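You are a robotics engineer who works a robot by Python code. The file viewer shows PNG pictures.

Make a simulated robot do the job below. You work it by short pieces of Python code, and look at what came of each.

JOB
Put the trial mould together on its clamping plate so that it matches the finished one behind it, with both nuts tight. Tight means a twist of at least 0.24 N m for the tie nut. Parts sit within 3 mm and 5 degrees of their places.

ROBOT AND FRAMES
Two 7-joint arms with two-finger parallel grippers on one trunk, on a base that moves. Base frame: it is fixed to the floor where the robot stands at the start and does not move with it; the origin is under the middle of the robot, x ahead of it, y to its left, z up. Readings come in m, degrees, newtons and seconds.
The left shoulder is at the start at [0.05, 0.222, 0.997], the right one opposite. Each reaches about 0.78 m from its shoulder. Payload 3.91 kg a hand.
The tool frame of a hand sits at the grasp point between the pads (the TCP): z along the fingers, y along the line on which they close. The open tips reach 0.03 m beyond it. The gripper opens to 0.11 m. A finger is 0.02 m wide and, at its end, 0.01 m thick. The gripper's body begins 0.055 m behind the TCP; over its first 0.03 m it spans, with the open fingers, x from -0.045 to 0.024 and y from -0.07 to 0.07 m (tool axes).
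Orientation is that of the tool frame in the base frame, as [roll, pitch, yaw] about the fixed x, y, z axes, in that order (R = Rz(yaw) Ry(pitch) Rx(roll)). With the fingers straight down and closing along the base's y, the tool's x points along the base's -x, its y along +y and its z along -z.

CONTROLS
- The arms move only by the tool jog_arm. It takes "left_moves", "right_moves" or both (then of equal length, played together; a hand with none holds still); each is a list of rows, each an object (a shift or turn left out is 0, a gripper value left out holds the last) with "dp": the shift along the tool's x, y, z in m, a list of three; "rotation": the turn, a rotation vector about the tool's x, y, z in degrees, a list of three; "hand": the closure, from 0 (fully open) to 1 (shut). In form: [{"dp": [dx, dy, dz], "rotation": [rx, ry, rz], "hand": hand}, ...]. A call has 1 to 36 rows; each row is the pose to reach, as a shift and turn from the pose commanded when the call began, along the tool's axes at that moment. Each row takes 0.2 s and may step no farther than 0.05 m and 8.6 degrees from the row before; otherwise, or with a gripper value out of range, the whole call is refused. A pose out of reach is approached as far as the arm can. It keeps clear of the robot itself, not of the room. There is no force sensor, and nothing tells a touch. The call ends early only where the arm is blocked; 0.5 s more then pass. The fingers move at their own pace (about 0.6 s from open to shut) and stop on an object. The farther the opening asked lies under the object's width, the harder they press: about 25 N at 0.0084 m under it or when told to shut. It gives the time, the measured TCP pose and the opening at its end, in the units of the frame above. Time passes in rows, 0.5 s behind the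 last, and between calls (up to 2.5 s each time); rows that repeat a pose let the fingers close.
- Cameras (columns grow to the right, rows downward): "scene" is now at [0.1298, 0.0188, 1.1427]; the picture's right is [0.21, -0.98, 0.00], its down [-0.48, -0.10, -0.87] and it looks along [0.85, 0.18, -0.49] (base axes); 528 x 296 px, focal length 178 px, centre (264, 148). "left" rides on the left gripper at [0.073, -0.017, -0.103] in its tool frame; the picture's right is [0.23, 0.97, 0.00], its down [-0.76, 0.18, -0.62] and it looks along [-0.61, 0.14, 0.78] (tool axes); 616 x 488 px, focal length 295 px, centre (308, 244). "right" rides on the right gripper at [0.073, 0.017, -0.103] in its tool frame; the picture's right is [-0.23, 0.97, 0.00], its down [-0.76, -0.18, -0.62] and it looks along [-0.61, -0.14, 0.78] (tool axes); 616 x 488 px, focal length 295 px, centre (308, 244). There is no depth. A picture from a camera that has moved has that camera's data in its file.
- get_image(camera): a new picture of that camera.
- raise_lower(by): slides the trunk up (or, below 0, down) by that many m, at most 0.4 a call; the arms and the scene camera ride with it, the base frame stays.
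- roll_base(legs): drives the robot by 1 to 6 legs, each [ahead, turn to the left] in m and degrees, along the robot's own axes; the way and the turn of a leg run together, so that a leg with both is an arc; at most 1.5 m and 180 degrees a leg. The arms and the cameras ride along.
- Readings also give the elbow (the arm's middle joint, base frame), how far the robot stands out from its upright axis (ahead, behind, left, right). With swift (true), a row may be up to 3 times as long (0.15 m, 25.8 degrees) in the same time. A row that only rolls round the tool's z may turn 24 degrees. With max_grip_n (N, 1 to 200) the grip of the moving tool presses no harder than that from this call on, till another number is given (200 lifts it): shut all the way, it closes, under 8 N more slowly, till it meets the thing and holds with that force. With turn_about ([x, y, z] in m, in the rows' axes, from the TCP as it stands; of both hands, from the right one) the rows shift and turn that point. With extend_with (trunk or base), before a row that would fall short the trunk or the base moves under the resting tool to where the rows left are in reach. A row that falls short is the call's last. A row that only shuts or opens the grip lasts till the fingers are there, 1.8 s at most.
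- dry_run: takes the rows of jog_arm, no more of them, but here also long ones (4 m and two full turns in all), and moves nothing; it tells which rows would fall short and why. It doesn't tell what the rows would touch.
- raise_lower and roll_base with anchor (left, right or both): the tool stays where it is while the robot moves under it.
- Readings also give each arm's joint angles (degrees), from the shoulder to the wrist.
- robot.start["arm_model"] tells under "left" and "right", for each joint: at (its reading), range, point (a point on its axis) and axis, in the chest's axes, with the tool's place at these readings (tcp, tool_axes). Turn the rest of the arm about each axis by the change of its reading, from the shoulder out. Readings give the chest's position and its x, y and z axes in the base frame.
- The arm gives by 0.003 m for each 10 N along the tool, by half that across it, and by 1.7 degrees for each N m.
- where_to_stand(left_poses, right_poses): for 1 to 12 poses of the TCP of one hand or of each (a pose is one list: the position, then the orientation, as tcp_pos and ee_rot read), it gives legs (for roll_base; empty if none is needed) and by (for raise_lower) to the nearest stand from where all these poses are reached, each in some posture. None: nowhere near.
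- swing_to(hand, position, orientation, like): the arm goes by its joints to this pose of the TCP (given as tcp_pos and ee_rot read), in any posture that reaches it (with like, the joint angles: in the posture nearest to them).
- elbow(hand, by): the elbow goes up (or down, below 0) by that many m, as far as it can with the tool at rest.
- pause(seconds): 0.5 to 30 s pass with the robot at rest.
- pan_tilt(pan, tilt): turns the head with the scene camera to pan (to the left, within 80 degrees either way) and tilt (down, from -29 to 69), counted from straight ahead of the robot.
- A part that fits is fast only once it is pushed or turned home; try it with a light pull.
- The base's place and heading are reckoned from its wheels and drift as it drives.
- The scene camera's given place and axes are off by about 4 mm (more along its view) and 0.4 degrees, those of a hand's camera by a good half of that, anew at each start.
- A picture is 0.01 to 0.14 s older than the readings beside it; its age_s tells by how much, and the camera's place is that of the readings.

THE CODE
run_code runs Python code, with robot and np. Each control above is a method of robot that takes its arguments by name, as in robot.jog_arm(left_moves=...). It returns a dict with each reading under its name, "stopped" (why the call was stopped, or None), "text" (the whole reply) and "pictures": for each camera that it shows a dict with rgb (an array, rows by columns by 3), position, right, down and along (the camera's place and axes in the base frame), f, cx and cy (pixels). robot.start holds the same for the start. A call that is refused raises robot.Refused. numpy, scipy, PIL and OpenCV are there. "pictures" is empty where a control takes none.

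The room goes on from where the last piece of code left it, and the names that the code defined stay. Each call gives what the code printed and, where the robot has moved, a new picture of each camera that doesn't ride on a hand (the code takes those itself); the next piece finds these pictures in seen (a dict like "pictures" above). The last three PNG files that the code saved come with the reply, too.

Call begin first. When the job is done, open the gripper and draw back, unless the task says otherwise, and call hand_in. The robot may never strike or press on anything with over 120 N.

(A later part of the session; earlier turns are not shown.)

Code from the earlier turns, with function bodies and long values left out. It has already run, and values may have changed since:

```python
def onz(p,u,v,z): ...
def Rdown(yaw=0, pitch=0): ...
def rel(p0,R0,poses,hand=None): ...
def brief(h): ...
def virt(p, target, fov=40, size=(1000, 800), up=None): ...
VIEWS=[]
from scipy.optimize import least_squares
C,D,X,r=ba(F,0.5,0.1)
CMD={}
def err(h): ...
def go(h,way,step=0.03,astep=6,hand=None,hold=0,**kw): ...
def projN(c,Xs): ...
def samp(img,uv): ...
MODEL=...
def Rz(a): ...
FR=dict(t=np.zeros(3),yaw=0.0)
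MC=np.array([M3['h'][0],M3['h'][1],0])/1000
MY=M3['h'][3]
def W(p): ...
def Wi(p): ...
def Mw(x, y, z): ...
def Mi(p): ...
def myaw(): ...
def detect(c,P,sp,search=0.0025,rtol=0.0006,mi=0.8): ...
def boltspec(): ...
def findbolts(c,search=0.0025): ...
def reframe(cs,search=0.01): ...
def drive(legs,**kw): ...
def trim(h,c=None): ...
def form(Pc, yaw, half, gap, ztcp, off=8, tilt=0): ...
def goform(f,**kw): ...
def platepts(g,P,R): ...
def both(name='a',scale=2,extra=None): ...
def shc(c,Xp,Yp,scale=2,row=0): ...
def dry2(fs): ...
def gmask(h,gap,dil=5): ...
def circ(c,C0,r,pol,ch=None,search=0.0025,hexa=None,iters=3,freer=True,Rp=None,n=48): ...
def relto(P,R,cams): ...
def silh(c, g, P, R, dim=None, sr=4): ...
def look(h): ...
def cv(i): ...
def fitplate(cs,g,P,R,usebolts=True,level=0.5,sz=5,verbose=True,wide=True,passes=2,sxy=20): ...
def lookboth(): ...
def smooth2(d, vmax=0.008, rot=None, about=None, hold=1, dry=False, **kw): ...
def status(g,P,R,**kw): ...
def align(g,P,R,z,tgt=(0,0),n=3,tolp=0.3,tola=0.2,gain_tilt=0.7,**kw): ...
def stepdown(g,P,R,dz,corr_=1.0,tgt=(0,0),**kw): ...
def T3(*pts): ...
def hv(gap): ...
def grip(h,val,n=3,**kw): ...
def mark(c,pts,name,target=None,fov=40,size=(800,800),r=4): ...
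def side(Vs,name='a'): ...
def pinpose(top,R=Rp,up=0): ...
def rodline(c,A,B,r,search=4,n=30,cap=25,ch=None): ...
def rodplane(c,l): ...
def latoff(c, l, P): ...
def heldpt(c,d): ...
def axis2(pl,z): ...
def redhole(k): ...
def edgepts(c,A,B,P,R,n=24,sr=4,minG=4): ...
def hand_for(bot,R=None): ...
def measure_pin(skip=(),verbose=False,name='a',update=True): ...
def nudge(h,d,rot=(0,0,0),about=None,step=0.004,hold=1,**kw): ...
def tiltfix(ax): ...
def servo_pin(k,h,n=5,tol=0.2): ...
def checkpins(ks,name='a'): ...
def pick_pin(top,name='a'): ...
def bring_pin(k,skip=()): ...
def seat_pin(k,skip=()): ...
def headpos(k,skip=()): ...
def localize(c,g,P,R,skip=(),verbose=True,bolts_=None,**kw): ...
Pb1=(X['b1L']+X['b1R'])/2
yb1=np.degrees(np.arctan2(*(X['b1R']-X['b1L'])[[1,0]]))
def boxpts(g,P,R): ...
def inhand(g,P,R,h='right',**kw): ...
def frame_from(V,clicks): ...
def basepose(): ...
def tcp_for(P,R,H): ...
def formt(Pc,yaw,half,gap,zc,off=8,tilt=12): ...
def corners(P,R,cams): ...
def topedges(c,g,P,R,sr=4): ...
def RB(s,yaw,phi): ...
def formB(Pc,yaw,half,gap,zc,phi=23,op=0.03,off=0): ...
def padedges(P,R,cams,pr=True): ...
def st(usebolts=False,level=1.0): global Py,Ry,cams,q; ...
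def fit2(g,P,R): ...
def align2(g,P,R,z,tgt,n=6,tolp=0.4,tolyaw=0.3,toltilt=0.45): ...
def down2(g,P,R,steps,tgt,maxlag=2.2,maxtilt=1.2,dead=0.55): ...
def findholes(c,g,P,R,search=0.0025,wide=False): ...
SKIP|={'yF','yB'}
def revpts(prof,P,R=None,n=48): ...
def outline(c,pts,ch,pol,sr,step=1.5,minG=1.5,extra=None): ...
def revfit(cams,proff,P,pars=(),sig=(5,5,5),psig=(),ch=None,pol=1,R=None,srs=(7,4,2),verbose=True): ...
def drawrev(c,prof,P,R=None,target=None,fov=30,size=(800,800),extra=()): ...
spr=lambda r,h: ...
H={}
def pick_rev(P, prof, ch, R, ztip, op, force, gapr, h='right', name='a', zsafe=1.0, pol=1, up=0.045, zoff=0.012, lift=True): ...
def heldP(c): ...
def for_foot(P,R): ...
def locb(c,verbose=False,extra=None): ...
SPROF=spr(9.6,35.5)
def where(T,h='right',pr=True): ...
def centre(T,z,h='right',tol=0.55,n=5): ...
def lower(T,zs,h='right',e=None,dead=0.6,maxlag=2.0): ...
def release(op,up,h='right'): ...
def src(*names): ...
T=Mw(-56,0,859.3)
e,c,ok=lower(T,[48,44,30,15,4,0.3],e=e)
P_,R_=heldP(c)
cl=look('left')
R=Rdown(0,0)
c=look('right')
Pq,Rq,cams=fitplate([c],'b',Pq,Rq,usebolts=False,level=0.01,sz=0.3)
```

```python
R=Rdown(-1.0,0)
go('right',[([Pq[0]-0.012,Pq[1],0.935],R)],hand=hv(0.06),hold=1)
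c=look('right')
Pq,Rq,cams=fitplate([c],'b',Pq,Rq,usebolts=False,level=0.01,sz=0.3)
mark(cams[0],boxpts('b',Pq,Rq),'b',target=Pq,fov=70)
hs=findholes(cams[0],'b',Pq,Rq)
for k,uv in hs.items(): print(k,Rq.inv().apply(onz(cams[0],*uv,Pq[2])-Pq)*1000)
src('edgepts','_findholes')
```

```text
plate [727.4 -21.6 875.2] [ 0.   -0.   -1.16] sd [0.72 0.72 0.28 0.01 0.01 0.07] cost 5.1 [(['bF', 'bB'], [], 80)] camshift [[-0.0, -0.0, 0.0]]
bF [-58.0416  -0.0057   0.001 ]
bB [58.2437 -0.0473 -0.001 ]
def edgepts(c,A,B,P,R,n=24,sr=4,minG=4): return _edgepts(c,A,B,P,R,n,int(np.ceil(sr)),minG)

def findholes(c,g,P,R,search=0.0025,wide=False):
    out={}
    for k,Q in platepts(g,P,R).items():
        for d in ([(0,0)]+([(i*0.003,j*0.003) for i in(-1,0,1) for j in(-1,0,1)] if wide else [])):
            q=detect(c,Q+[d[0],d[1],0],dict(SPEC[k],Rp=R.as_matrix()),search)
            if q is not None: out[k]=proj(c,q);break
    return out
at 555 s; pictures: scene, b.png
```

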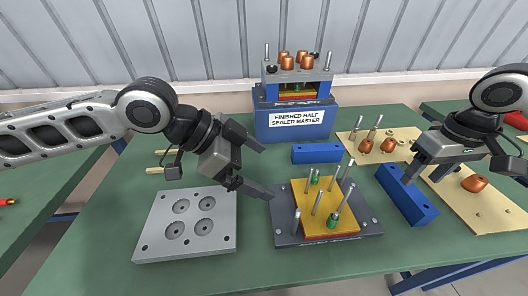

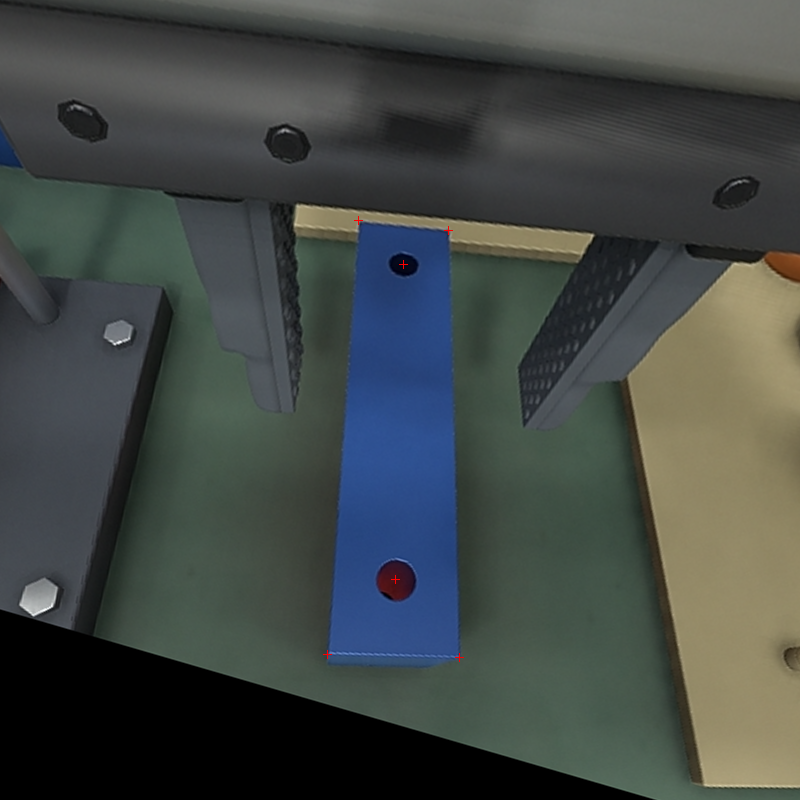

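```python
yq=Rq.as_euler('xyz',degrees=True)[2]
R=Rdown(yq,0)
tgt=np.array([Pq[0],Pq[1],Pq[2]-0.024+0.0295])
trim('right',c)
go('right',[(tgt+[0,0,0.03],R),(tgt,R)],step=0.012,hand=hv(0.052),hold=1)
Pq,Rq,c=inhand('b',Pq,Rq,usebolts=False,level=0.01,sz=0.3)
d=np.array([Pq[0],Pq[1],Pq[2]-0.024+0.0295])-c['tcp'];print(d*1000,(Rq.inv()*c['R']*Rdown(0,0).inv()).as_rotvec(degrees=True))
if np.abs(d).max()>0.0009:
    nudge('right',d)
    Pq,Rq,c=inhand('b',Pq,Rq,usebolts=False,level=0.01,sz=0.3)
mark(c,boxpts('b',Pq,Rq),'a',target=Pq,fov=80)
```

```text
plate [729.1 -22.  875. ] [-0.   -0.   -1.03] sd [0.71 0.71 0.3  0.01 0.01 0.07] cost 8.7 [(['bF'], [], 80)] camshift [[-0.0, 0.0, 0.8]]
   tcp in part frame [-0.3  0.7  7. ] err [ 0.9 -0.3 -0.5] [ 0.    0.2  -0.04] gap 0.0521
[ 0.2524 -0.7271 -1.4649] [ 0.0217  0.1886 -0.0253]
plate [728.5 -22.3 875. ] [-0.   -0.   -1.08] sd [0.71 0.71 0.28 0.01 0.01 0.07] cost 8.5 [(['bF'], [], 79)] camshift [[0.0, 0.0, 0.3]]
   tcp in part frame [-0.1  0.6  5.7] err [-0.2  0.9  0.4] [ 0.    0.2  -0.04] gap 0.0521
at 557 s; pictures: scene, a.png
```

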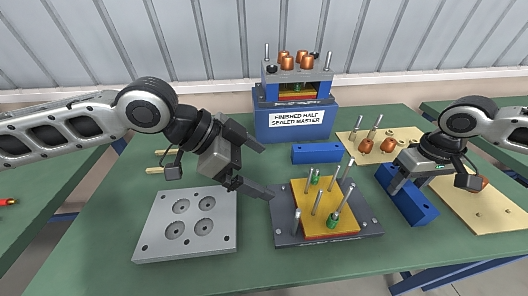

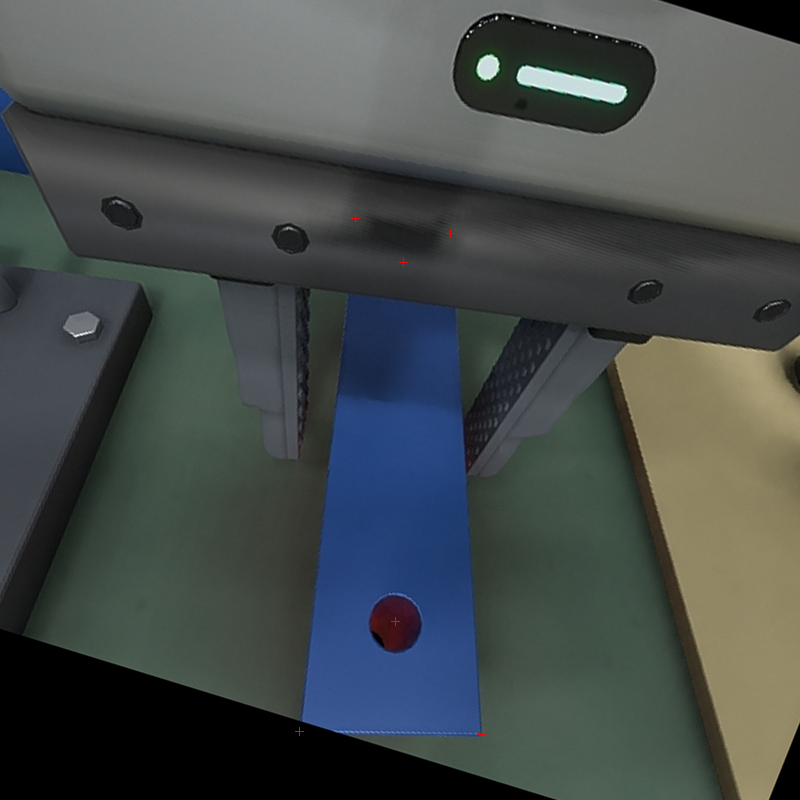

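```python
grip('right',1.0,n=4,max_grip_n=200)
Pq,Rq,c=inhand('b',Pq,Rq,usebolts=False,level=0.01,sz=0.3)
H.update(P=c['R'].inv().apply(Pq-c['tcp']),R=c['R'].inv()*Rq);H0=dict(H)
nudge('right',[0,0,0.015],step=0.005)
c=look('right');P_,R_=heldP(c)
P_,R_,cams=fitplate([c],'b',P_,R_,usebolts=False,level=0.5,sz=0.5)
c=cams[0];print(c['R'].inv().apply(P_-c['tcp'])*1000,H['P']*1000,((c['R'].inv()*R_)*H['R'].inv()).as_rotvec(degrees=True),err('right'))
cl=look('left')
side([mark(c,boxpts('b',P_,R_),None,target=P_,fov=80),mark(cl,boxpts('b',P_,R_),None,target=P_,fov=40)],'a')
```

```text
plate [728.6 -22.  874.9] [-0.   -0.   -1.19] sd [0.71 0.71 0.28 0.01 0.01 0.09] cost 5.5 [(['bF'], [], 59)] camshift [[-0.0, -0.0, 0.4]]
   tcp in part frame [-0.1  0.   5.8] err [-0.2  0.5  0.4] [ 0.    0.2  -0.04] gap 0.0359
plate [728.3 -22.5 889.5] [-0.11 -0.36 -1.07] sd [0.71 0.72 0.43 0.47 0.35 0.12] cost 4.4 [(['bF'], [], 59)] camshift [[0.0, -0.0, -0.2]]
[-0.1419  0.0903  5.4912] [-0.1654 -0.0158  5.798 ] [ 0.1383 -0.4526 -0.1131] (array([-0.7, -0.7,  1.1]), array([0.  , 0.2 , 0.06]))
at 559 s; pictures: scene, a.png
```

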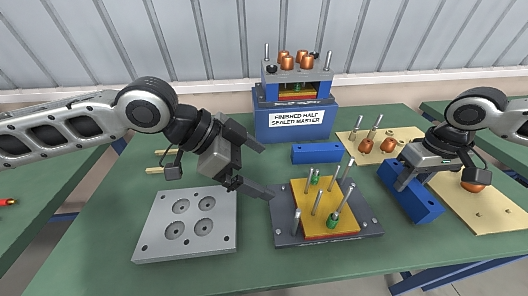

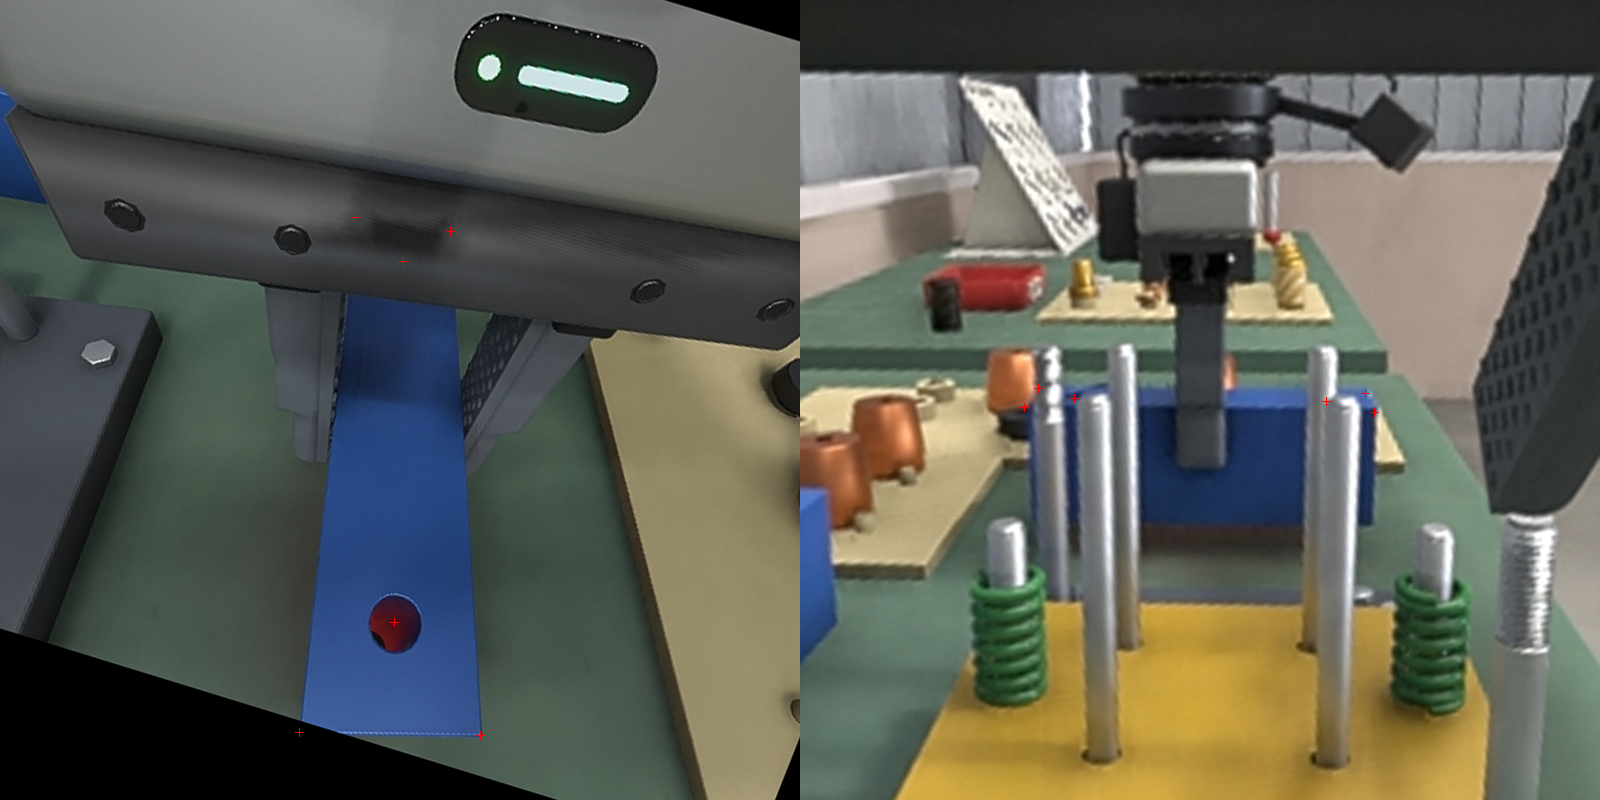

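```python
H.update(H0)
for k in('sBR','sFL','dFR','dBL','pF','pB'): print(k,np.round(Mi(W(X[k])),2))
Rt=Rz(myaw())
def whereb(yy,h='right',pr=True):
    c=locb(look(h));VIEWS.pop();P,R=heldP(c);m=Mi(P);e=(Rz(myaw()).inv()*R).as_rotvec(degrees=True)
    hb=[Mi(P+R.apply([s*0.058,0,-0.056]))-[s*58,yy,0] for s in(-1,1)]
    if pr: print('top',np.round(m-[0,yy,0],2),'rot',np.round(e,2),'F',np.round(hb[0],1),'B',np.round(hb[1],1),'bolts',c['nb'],'err',err(h)[0])
    return P,R,m,e,hb,c
nudge('right',[0,0,0.125],step=0.02,hold=0)
go('right',[tcp_for(Mw(0,-80,1012),Rt,H)],step=0.02,hold=1);trim('right')
P_,R_,m,e,hb,c=whereb(-80)
P2,R2,cams=fitplate([c],'b',P_,R_,usebolts=False,level=0.5,sz=0.5)
cl=look('left')
side([mark(c,boxpts('b',P_,R_),None,target=P_,fov=80),mark(cl,boxpts('b',P_,R_)+boxpts('b',P_-[0,0,0.056],R_)+[Mw(58,-80,941.3)],None,target=P_-[0,0,0.05],fov=50)],'a');brief('right')
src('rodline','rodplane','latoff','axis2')
```

```text
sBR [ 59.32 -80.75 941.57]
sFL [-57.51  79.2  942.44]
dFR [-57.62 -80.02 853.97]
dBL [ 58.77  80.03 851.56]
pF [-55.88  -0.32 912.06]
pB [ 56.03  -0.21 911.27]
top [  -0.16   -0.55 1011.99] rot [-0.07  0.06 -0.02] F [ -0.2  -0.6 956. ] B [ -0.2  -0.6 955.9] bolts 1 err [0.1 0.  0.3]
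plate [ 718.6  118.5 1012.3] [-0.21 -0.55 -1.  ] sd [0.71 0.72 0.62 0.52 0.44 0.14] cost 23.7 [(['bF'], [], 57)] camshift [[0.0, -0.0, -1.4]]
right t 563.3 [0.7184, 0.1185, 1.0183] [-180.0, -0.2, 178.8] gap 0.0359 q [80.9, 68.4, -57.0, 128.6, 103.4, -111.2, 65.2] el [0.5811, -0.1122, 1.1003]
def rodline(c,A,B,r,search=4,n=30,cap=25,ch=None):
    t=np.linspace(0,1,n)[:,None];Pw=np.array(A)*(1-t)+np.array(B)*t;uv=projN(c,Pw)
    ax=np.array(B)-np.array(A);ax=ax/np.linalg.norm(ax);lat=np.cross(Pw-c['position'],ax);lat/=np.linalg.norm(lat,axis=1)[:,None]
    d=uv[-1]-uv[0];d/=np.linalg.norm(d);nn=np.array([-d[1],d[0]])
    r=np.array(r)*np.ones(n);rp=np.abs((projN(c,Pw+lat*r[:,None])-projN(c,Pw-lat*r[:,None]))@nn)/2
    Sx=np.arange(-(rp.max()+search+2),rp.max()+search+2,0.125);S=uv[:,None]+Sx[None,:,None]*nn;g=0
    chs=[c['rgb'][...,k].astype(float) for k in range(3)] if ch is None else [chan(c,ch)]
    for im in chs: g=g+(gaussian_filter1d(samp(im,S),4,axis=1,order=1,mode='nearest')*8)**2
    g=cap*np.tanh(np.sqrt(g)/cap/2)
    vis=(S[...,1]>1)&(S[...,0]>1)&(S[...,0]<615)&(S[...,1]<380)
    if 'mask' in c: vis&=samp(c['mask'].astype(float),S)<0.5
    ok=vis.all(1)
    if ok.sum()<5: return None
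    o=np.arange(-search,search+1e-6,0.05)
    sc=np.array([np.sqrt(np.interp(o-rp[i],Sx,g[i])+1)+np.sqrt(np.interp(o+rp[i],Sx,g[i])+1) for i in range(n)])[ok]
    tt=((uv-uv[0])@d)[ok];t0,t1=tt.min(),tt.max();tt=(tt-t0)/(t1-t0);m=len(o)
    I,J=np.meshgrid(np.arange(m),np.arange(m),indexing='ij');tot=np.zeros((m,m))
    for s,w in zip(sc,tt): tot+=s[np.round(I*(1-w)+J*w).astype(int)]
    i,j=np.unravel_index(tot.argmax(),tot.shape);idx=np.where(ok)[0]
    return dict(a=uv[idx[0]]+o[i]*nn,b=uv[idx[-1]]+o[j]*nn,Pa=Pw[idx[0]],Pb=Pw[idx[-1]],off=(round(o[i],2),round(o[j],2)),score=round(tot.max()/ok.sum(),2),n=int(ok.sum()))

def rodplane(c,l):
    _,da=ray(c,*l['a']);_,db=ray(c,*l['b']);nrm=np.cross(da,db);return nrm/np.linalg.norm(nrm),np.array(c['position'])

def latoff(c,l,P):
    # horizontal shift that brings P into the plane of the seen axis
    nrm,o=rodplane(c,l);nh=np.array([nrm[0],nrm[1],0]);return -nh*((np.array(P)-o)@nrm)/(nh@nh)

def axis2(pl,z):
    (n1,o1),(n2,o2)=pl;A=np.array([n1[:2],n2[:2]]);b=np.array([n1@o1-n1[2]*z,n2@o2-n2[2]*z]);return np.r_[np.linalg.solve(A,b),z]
at 563 s; pictures: scene, a.png
```

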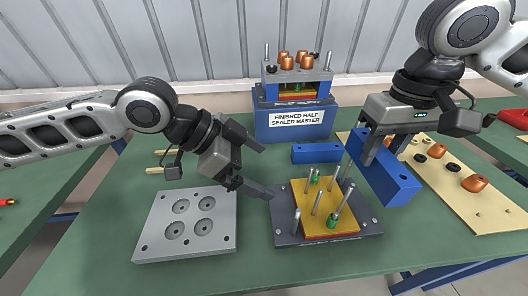

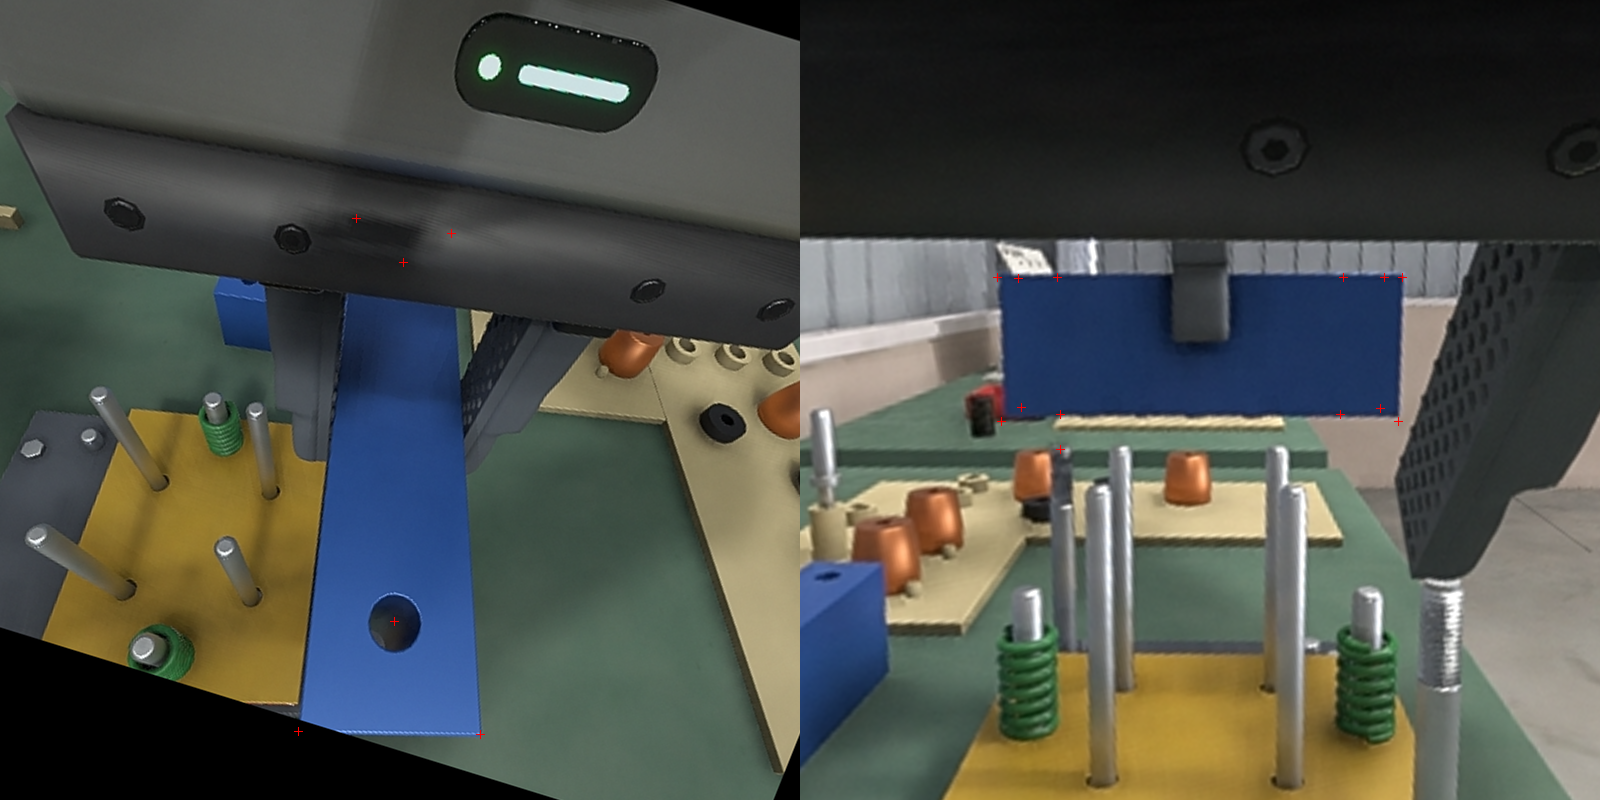

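```python
def blue(c): 
    a=c['rgb'].astype(float);return (a[...,2]-a[...,0])/(a.sum(2)+30)
def sideb(c,P,R,s=1,pr=True):
    # edges of the long face (s=+1: left face) of the riser as the observer sees them; offsets from the model in mm
    img=blue(c);out={}
    def edge(pts,dr):
        t=np.linspace(-6,6,97);Q=P+R.apply((np.array(pts,float)[:,None]+t[None,:,None]*np.array(dr,float)).reshape(-1,3)/1000)
        uv=projN(c,Q).reshape(len(pts),-1,2);v=samp(img,uv);m=samp(c['mask'].astype(float),uv).max(1)<0.5
        res=[]
        for row,ok in zip(v,m):
            a,b=row[:12].mean(),row[-12:].mean()
            res.append(t[0]+12*np.mean(np.clip((row-b)/(a-b),0,1)) if ok and a>0.25 and a-b>0.18 else np.nan)
        return np.array(res)
    xs=np.arange(-72,73,3.);e=edge([(x,s*18,-56) for x in xs],(0,0,-1));ok=~np.isnan(e)
    if ok.sum()>10 and np.ptp(xs[ok])>70:
        r=least_squares(lambda k:k[0]+k[1]*xs[ok]/58-e[ok],[np.median(e[ok]),0],loss='cauchy',f_scale=0.3);out['dzF']=-(r.x[0]-r.x[1]);out['dzB']=-(r.x[0]+r.x[1]);out['n']=ok.sum()
    for nm,k in(('dxF',-1),('dxB',1)):
        e=edge([(k*78,s*18,-z) for z in np.arange(6,52,3.)],(k,0,0))
        if (~np.isnan(e)).sum()>4: out[nm]=k*np.nanmedian(e)
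    if pr: print('  side',{k:round(float(v),2) for k,v in out.items()})
    return out
def centreb(yy,z,tgt=(0,0),n=5,tol=0.5):
    P,R,m,e,hb,c=whereb(yy)
    for i in range(n):
        ex=m[:2]-[tgt[0],yy+tgt[1]]
        if np.abs(ex).max()<tol and abs(m[2]-z)<1.2 and np.abs(e).max()<0.3: break
        d=Rz(myaw()).apply(np.r_[-ex*(np.abs(ex)>tol*0.7)*np.where(np.abs(ex)>1.2,1,0.8),(z-m[2])*(abs(z-m[2])>0.8)])
        nudge('right',d/1000,rot=-e*(np.abs(e)>0.25)*0.8,about=P-[0,0,0.056]);P,R,m,e,hb,c=whereb(yy)
    return P,R,m,e,hb,c
sideb(cl,P_,R_)
P_,R_,m,e,hb,c=centreb(-80,1000.5)
cl=look('left');sideb(cl,P_,R_)
l=rodline(cl,Mw(58,-80,865),Mw(58,-80,918),0.005);print(l['off'],l['score'],latoff(cl,l,Mw(58,-80,918))*1000,latoff(cl,l,Mw(58,-80,865))*1000)
side([mark(cl,boxpts('b',P_-[0,0,0.056],R_)+[Mw(58,-80,941.3)],None,target=Mw(58,-80,941.3),fov=16),mark(cl,boxpts('b',P_,R_)+boxpts('b',P_-[0,0,0.056],R_)+[Mw(58,-80,941.3)],None,target=P_-[0,0,0.05],fov=50)],'a')
```

```text
side {'dzF': 2.78, 'dzB': 3.58, 'n': 49.0, 'dxF': 0.38, 'dxB': -1.29}
top [  -0.16   -0.55 1011.99] rot [-0.07  0.06 -0.02] F [ -0.2  -0.6 956. ] B [ -0.2  -0.6 955.9] bolts 1 err [0.1 0.  0.3]
top [   0.44    0.51 1000.78] rot [-0.04  0.13  0.03] F [  0.3   0.4 944.9] B [  0.3   0.5 944.7] bolts 1 err [ 0.4 -0.2  1. ]
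top [  -0.26    0.49 1001.35] rot [-0.07  0.11  0.04] F [ -0.4   0.4 945.5] B [ -0.4   0.5 945.2] bolts 1 err [0.1 0.6 0.4]
  side {'dzF': 3.01, 'dzB': 2.96, 'n': 49.0, 'dxF': -0.1, 'dxB': -1.77}
(np.float64(-0.0), np.float64(0.1)) 7.94 [-0.1222 -0.0191  0.    ] [ 0.  0. -0.]
at 565 s; pictures: scene, a.png
```

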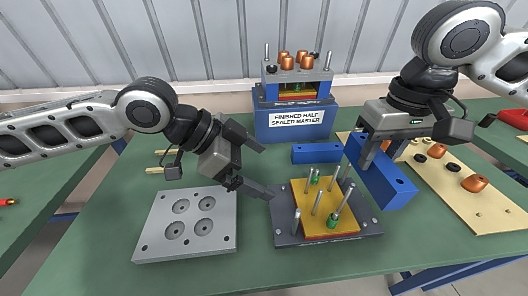

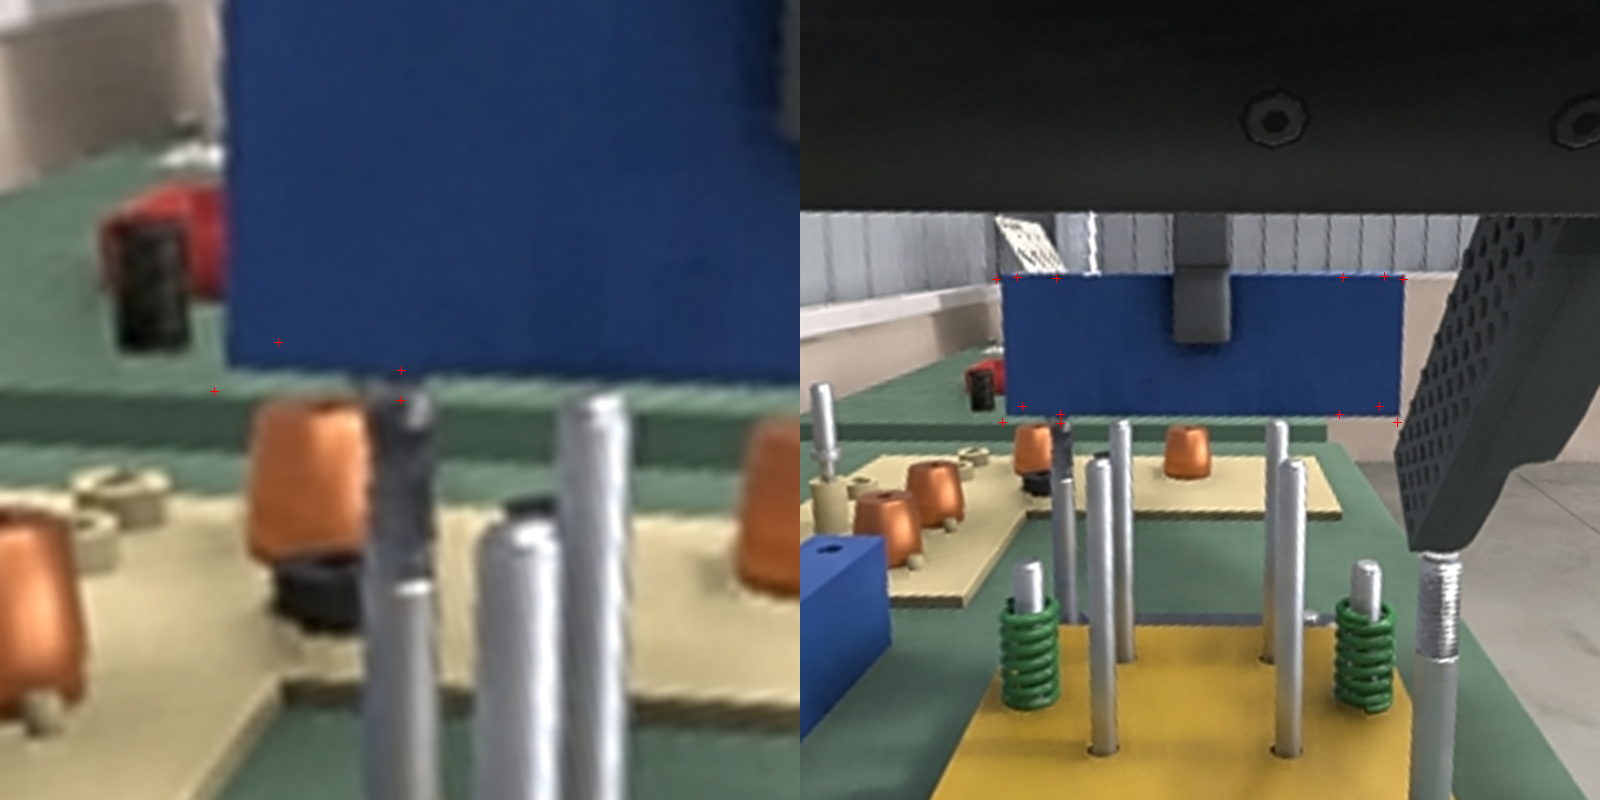

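```python
def lowerb(yy,zs,tgt,dead=0.55,s=1):
    P,R,m,e,hb,c=whereb(yy,pr=False);cl=look('left');VIEWS.pop();s0=sideb(cl,P,R,s,pr=False)
    for z in zs:
        ex=m[:2]-[tgt[0],yy+tgt[1]]
        d=Rz(myaw()).apply(np.r_[-ex*(np.abs(ex)>dead)*0.7,z-m[2]])
        nudge('right',d/1000,rot=[0,0,-e[2]*0.7*(abs(e[2])>0.3)],about=P,step=0.003 if m[2]-z<7 else 0.007)
        P,R,m,e,hb,c=whereb(yy);cl=look('left');VIEWS.pop();s1=sideb(cl,P,R,s)
        bad=m[2]-z>2
        if 'dzF' in s1 and 'dzF' in s0:
            bad|=abs((s1['dzB']-s1['dzF'])-(s0['dzB']-s0['dzF']))>1.6 or (s1['dzB']+s1['dzF']-s0['dzB']-s0['dzF'])/2>2
        if bad: print('HANG');return P,R,c,cl,False
    return P,R,c,cl,True
P_,R_,m,e,hb,c=centreb(-80,1000,tgt=(0.6,0))
P_,R_,c,cl,ok=lowerb(-80,[997,994.5,992,988],(0.6,0))
side([mark(c,boxpts('b',P_,R_),None,target=P_,fov=80),mark(cl,boxpts('b',P_,R_)+boxpts('b',P_-[0,0,0.056],R_)+[Mw(58,-80,941.3)],None,target=P_-[0,0,0.05],fov=50)],'a')
```

```text
top [  -0.26    0.49 1001.35] rot [-0.07  0.11  0.04] F [ -0.4   0.4 945.5] B [ -0.4   0.5 945.2] bolts 1 err [0.1 0.6 0.4]
top [  -0.71   -0.23 1000.39] rot [-0.04  0.02 -0.02] F [ -0.7  -0.2 944.4] B [ -0.7  -0.3 944.4] bolts 1 err [-0.1  0.3 -0. ]
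top [   1.35   -0.55 1000.02] rot [-0.03  0.08  0.04] F [  1.3  -0.6 944.1] B [  1.3  -0.5 943.9] bolts 1 err [-1.1  1.   1.3]
top [   0.82    0.08 1000.18] rot [-0.07  0.12  0.  ] F [  0.7   0.  944.3] B [  0.7   0.  944.1] bolts 1 err [ 0.4 -0.2  2. ]
top [  0.36  -0.63 998.14] rot [ 0.05  0.14 -0.01] F [  0.2  -0.6 942.3] B [  0.2  -0.6 942. ] bolts 1 err [-0.7  1.5  1.1]
  side {'dzF': 1.66, 'dzB': 1.34, 'n': 45.0, 'dxF': 0.34, 'dxB': -0.91}
top [  1.49   1.09 992.75] rot [-0.11  0.03 -0.03] F [  1.5   1.  936.8] B [  1.5   1.  936.7] bolts 1 err [0.1 0.5 1.7]
  side {'dzF': 1.7, 'dzB': 1.68, 'n': 30.0, 'dxF': 0.11, 'dxB': -1.6}
top [  0.53  -0.55 992.25] rot [ 0.06  0.09 -0.  ] F [  0.4  -0.5 936.3] B [  0.4  -0.5 936.2] bolts 1 err [-0.3 -0.5  1. ]
  side {'dzF': 1.58, 'dzB': 1.63, 'n': 33.0, 'dxF': 0.1, 'dxB': -1.52}
top [  0.51  -0.51 987.64] rot [0.01 0.09 0.05] F [  0.4  -0.5 931.7] B [  0.4  -0.4 931.5] bolts 1 err [-0.5 -0.9  1.1]
  side {'dzF': 3.52, 'dzB': 2.29, 'n': 29.0, 'dxB': -1.8}
at 570 s; pictures: scene, a.png
```

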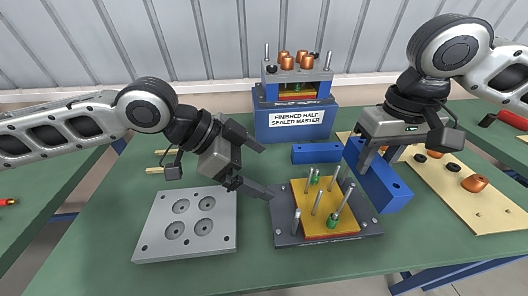

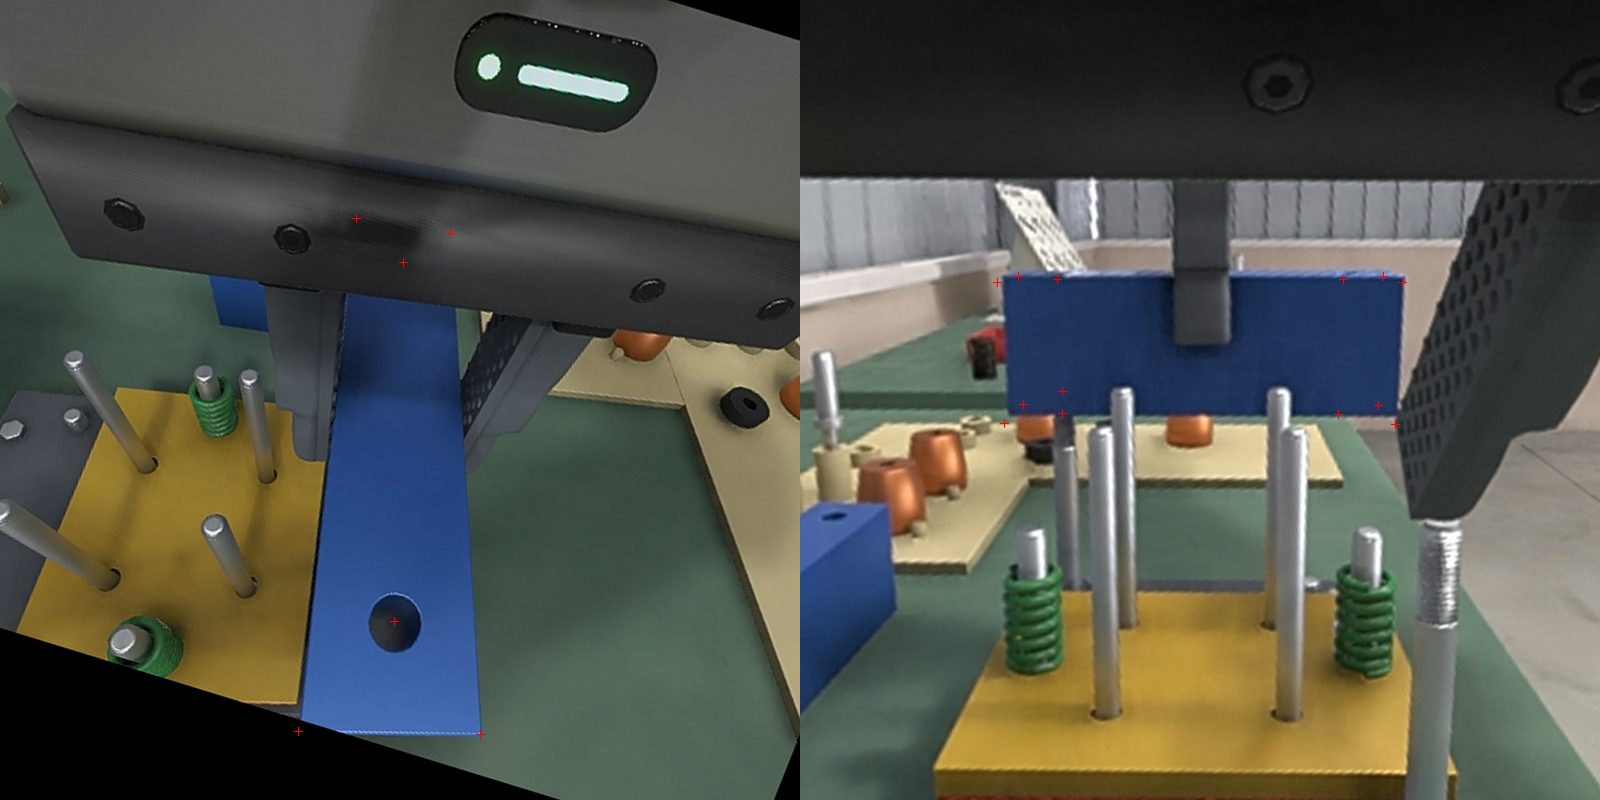

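```python
def sideb(c,P,R,s=1,pr=True):
    img=blue(c);out={}
    def edge(pts,dr,lo=0.2):
        t=np.linspace(-6,6,97);Q=P+R.apply((np.array(pts,float)[:,None]+t[None,:,None]*np.array(dr,float)).reshape(-1,3)/1000)
        uv=projN(c,Q).reshape(len(pts),-1,2);v=samp(img,uv);m=samp(c['mask'].astype(float),uv).max(1)<0.5
        res=[]
        for row,ok in zip(v,m):
            a,b=row[:12].mean(),row[-12:].mean()
            res.append(t[0]+12*np.mean(np.clip((row-b)/(a-b),0,1)) if ok and a>lo and a-b>0.15 else np.nan)
        return np.array(res)
    above=R.inv().apply(c['position']-P)[2]>0
    xs=np.arange(-72,73,3.);e=edge([(x,-s*18 if above else s*18,0) for x in xs],(0,0,1));ok=~np.isnan(e)
    if ok.sum()>10 and np.ptp(xs[ok])>70:
        r=least_squares(lambda k:k[0]+k[1]*xs[ok]/58-e[ok],[np.median(e[ok]),0],loss='cauchy',f_scale=0.3);out['dzF']=(r.x[0]-r.x[1]);out['dzB']=(r.x[0]+r.x[1]);out['n']=ok.sum()
    for nm,k in(('dxF',-1),('dxB',1)):
        e=edge([(k*78,s*18,-z) for z in np.arange(6,52,3.)],(k,0,0))
        if (~np.isnan(e)).sum()>4: out[nm]=k*np.nanmedian(e)
    if pr: print('  side',{k:round(float(v),2) for k,v in out.items()})
    return out
sideb(cl,P_,R_)
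P_,R_,c,cl,ok=lowerb(-80,[982,974,964,952,938,924,912],(0.6,0),dead=0.7)
side([mark(c,boxpts('b',P_,R_),None,target=P_,fov=80),mark(cl,boxpts('b',P_,R_)+boxpts('b',P_-[0,0,0.056],R_)+[Mw(58,-80,941.3)],None,target=P_-[0,0,0.0],fov=50)],'a')
```

```text
side {'dzF': 1.83, 'dzB': 1.2, 'n': 40.0, 'dxB': -1.73}
top [  0.48  -0.99 983.02] rot [-0.01  0.07 -0.02] F [  0.4  -1.  927.1] B [  0.4  -1.  927. ] bolts 1 err [-0.2  0.1  1.6]
  side {'dzF': 0.86, 'dzB': 0.18, 'n': 40.0, 'dxB': -0.96}
top [  1.41   0.91 972.05] rot [0.06 0.01 0.03] F [  1.4   0.9 916.1] B [  1.4   1.  916. ] bolts 1 err [-0.2 -0.  -0.1]
  side {'dzF': 2.04, 'dzB': 1.55, 'n': 37.0, 'dxB': -2.05}
top [  0.07   0.03 965.31] rot [-0.01  0.1  -0.07] F [ -0.    0.1 909.4] B [ -0.   -0.  909.2] bolts 1 err [-0.4  0.5  0.6]
  side {'dzF': 0.69, 'dzB': 0.82, 'n': 40.0, 'dxB': -0.88}
top [ -0.39  -1.36 953.55] rot [-0.1   0.02  0.05] F [ -0.4  -1.5 897.6] B [ -0.4  -1.4 897.5] bolts 1 err [-0.6  0.3  1.2]
  side {'dzF': 0.37, 'dzB': 0.04, 'n': 40.0, 'dxB': -0.91}
top [  0.08   0.2  936.85] rot [-0.09  0.09 -0.14] F [ -0.    0.3 880.9] B [ -0.   -0.  880.8] bolts 1 err [-0.1 -0.7  0.5]
  side {'dzF': 1.94, 'dzB': 1.61, 'n': 21.0, 'dxB': -1.58}
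top [  0.42   0.68 924.77] rot [-0.16  0.05 -0.12] F [  0.4   0.7 868.8] B [  0.4   0.4 868.7] bolts 1 err [-0.9 -0.3  1.2]
  side {'dxB': -1.97}
top [  0.02  -0.01 911.67] rot [-0.1   0.03 -0.28] F [ -0.    0.2 855.7] B [ -0.   -0.4 855.6] bolts 0 err [-0.6  0.2  0.6]
  side {'dzF': 1.59, 'dzB': 1.15, 'n': 20.0, 'dxB': -1.27}
at 575 s; pictures: scene, a.png
```

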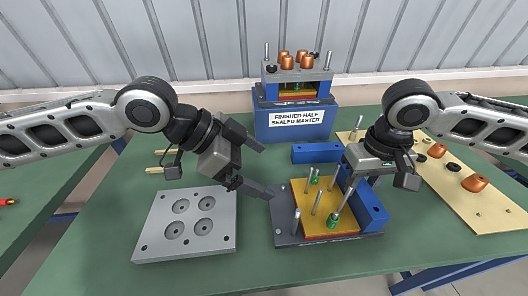

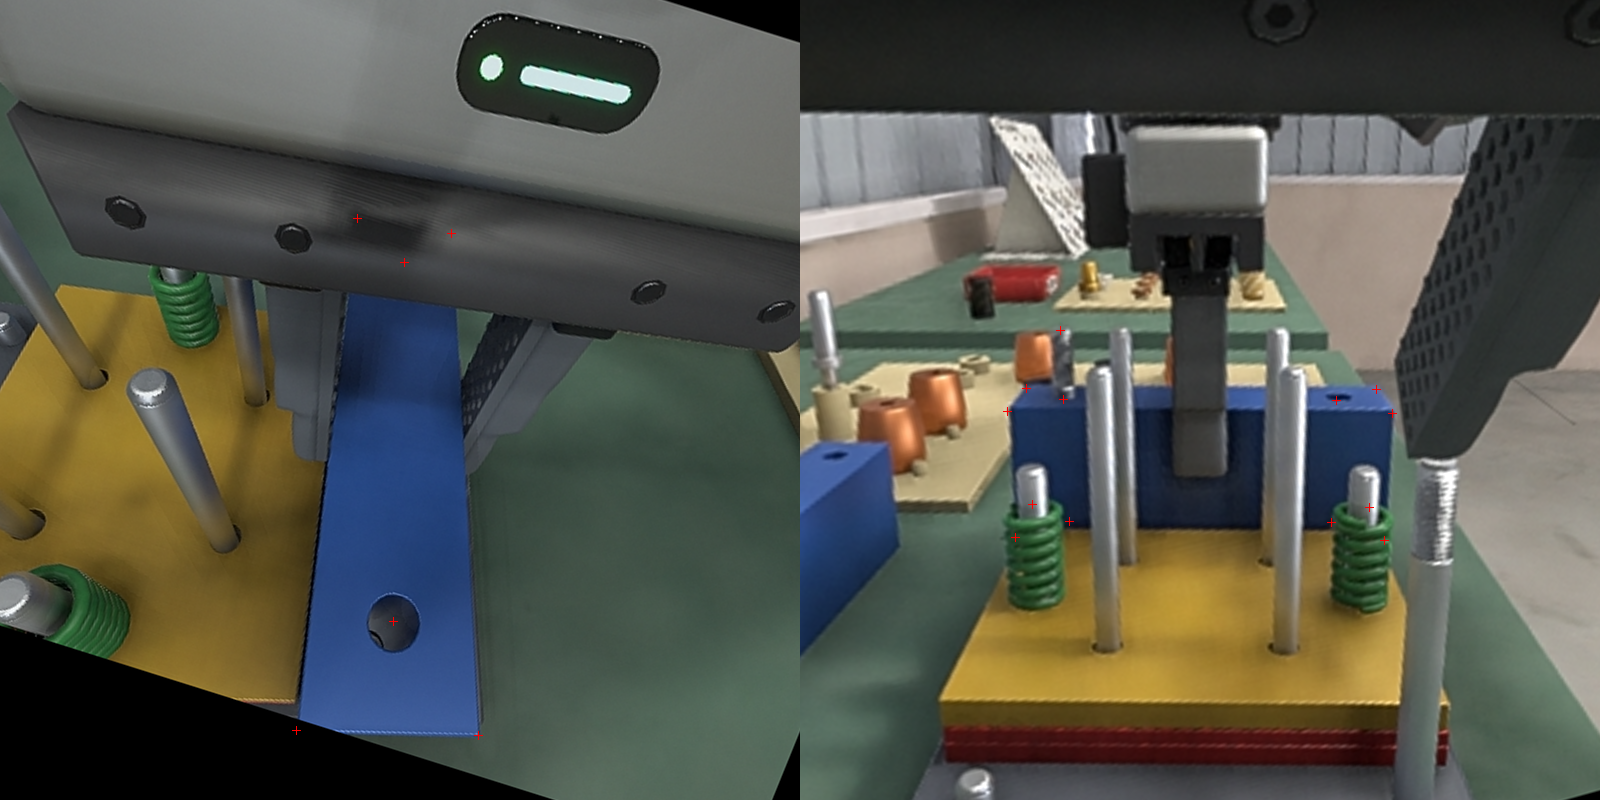

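```python
P_,R_,c,cl,ok=lowerb(-80,[908,905,901,897.5,895.5],(0.2,0),dead=0.9)
side([mark(c,boxpts('b',P_,R_),None,target=P_,fov=80),mark(cl,boxpts('b',P_,R_)+boxpts('b',P_-[0,0,0.056],R_)+[Mw(58,-80,941.3)],None,target=P_-[0,0,0.0],fov=50)],'a');print(ok)
```

```text
top [  1.18   0.99 907.94] rot [-0.04 -0.12 -0.3 ] F [  1.3   1.3 851.8] B [  1.3   0.7 852.1] bolts 0 err [-0.8  0.2  0.4]
  side {'dzF': 1.72, 'dzB': 1.8, 'n': 22.0, 'dxB': -2.51}
top [ -0.03  -0.5  905.5 ] rot [-0.01 -0.17  0.16] F [  0.1  -0.7 849.3] B [  0.1  -0.3 849.7] bolts 0 err [1.2 0.6 1.6]
  side {'dzF': 1.4, 'dzB': 1.06, 'n': 19.0}
top [ -0.03   0.83 900.25] rot [-0.07 -0.28  0.27] F [  0.2   0.5 844. ] B [  0.2   1.  844.5] bolts 0 err [-0.2  0.3  1.3]
  side {'dzF': 2.36, 'dzB': 2.28, 'n': 22.0}
top [ -0.27  -0.06 897.96] rot [ 0.01 -0.22  0.4 ] F [ -0.1  -0.5 841.7] B [ -0.1   0.4 842.2] bolts 0 err [0.3 0.9 2.1]
  side {'dzF': 1.81, 'dzB': 1.82, 'n': 22.0}
top [ -0.33  -0.97 895.94] rot [-0.09 -0.19  0.39] F [ -0.1  -1.5 839.8] B [ -0.1  -0.7 840.1] bolts 0 err [0.6 1.6 2.6]
  side {'dzF': 1.23, 'dzB': 1.1, 'n': 21.0}
True
at 579 s; pictures: scene, a.png
```

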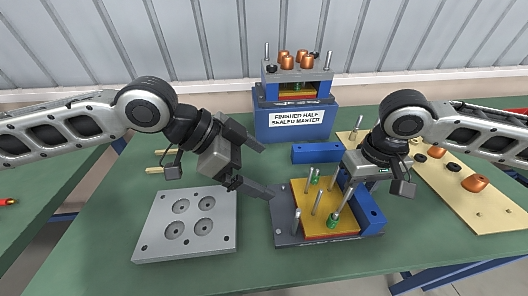

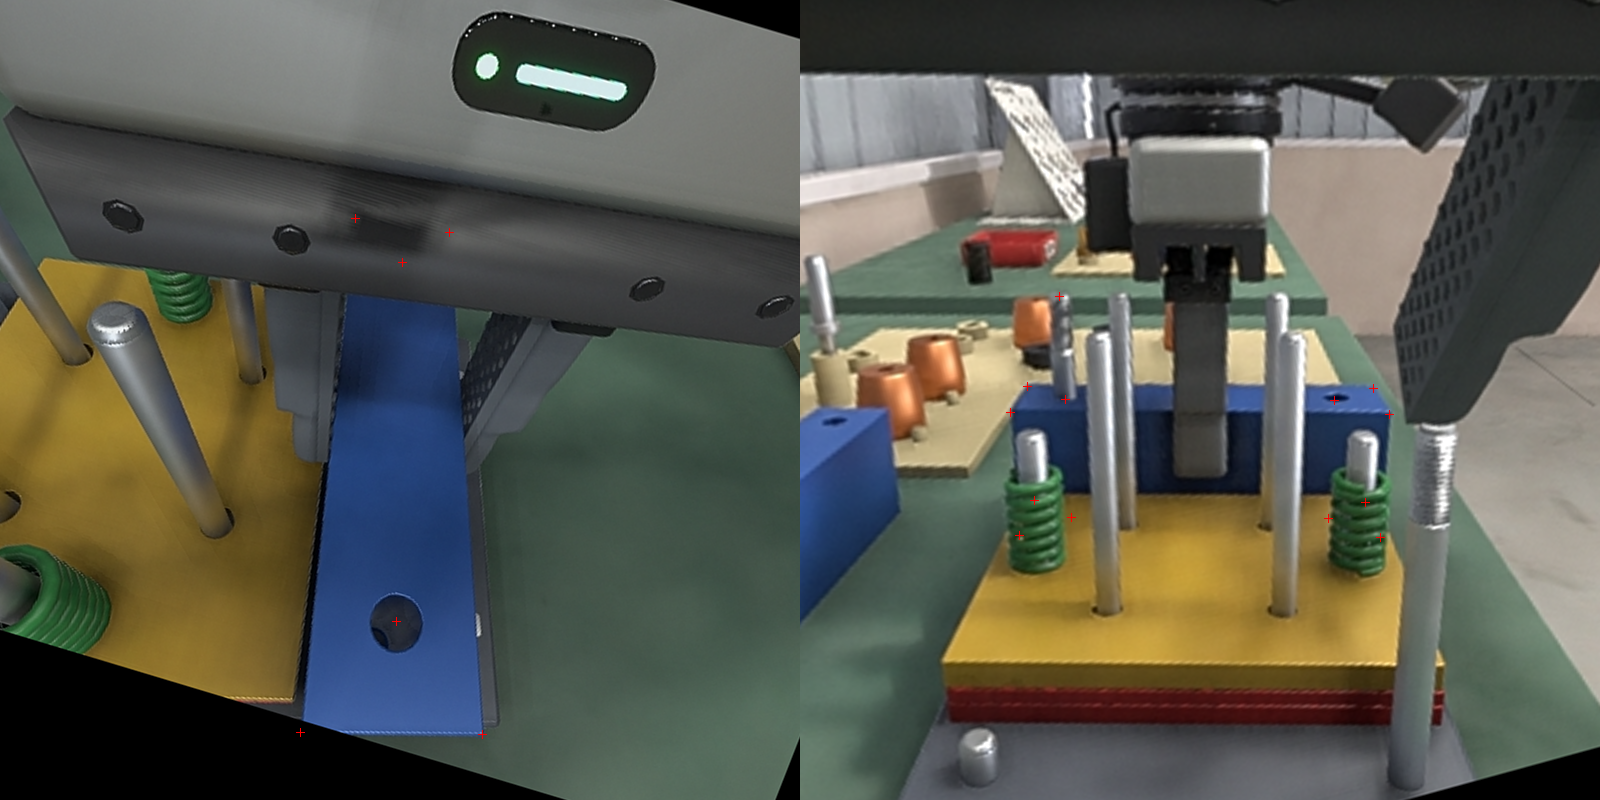

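```python
release(0.05,0.10)
c=look('right');cl=look('left')
SKIP.add('bB')
Pr,Rr,cams=fitplate([c],'b',Mw(0,-80,895.3),Rt,usebolts=True,level=0.5,sz=3);print(Mi(Pr),(Rt.inv()*Rr).as_rotvec(degrees=True));sideb(cl,Mw(0,-80,895.3),Rt)
SKIP.discard('bB')
side([mark(cams[0],boxpts('b',Mw(0,-80,895.3),Rt),None,target=Pr,fov=70),mark(cl,boxpts('b',Mw(0,-80,895.3),Rt),None,target=Pr,fov=50)],'a')
Pq=W(Pb1);Rq=Rz(yb1)
Rg=Rdown(yb1+180,0)
print(robot.dry_run(right_moves=rel(*CMD['right'],[(np.array([Pq[0],Pq[1],1.02]),Rg),(np.array([Pq[0],Pq[1],0.881]),Rg)]))['text'])
```

```text
plate [718.7 118.7 894.6] [-0.11 -0.33 -1.01] sd [0.13 0.13 0.41 0.41 0.25 0.07] cost 33.0 [(['bF'], ['hBL', 'hFR', 'hBR'], 149)] camshift [[-1.2, 0.5, -0.4]]
[ -0.1534 -79.6718 894.8203] [-0.1093 -0.331   0.2032]
  side {'dzF': 1.06, 'dzB': 1.03, 'n': 32.0}
every row is in reach
at 583 s; pictures: scene, a.png
```

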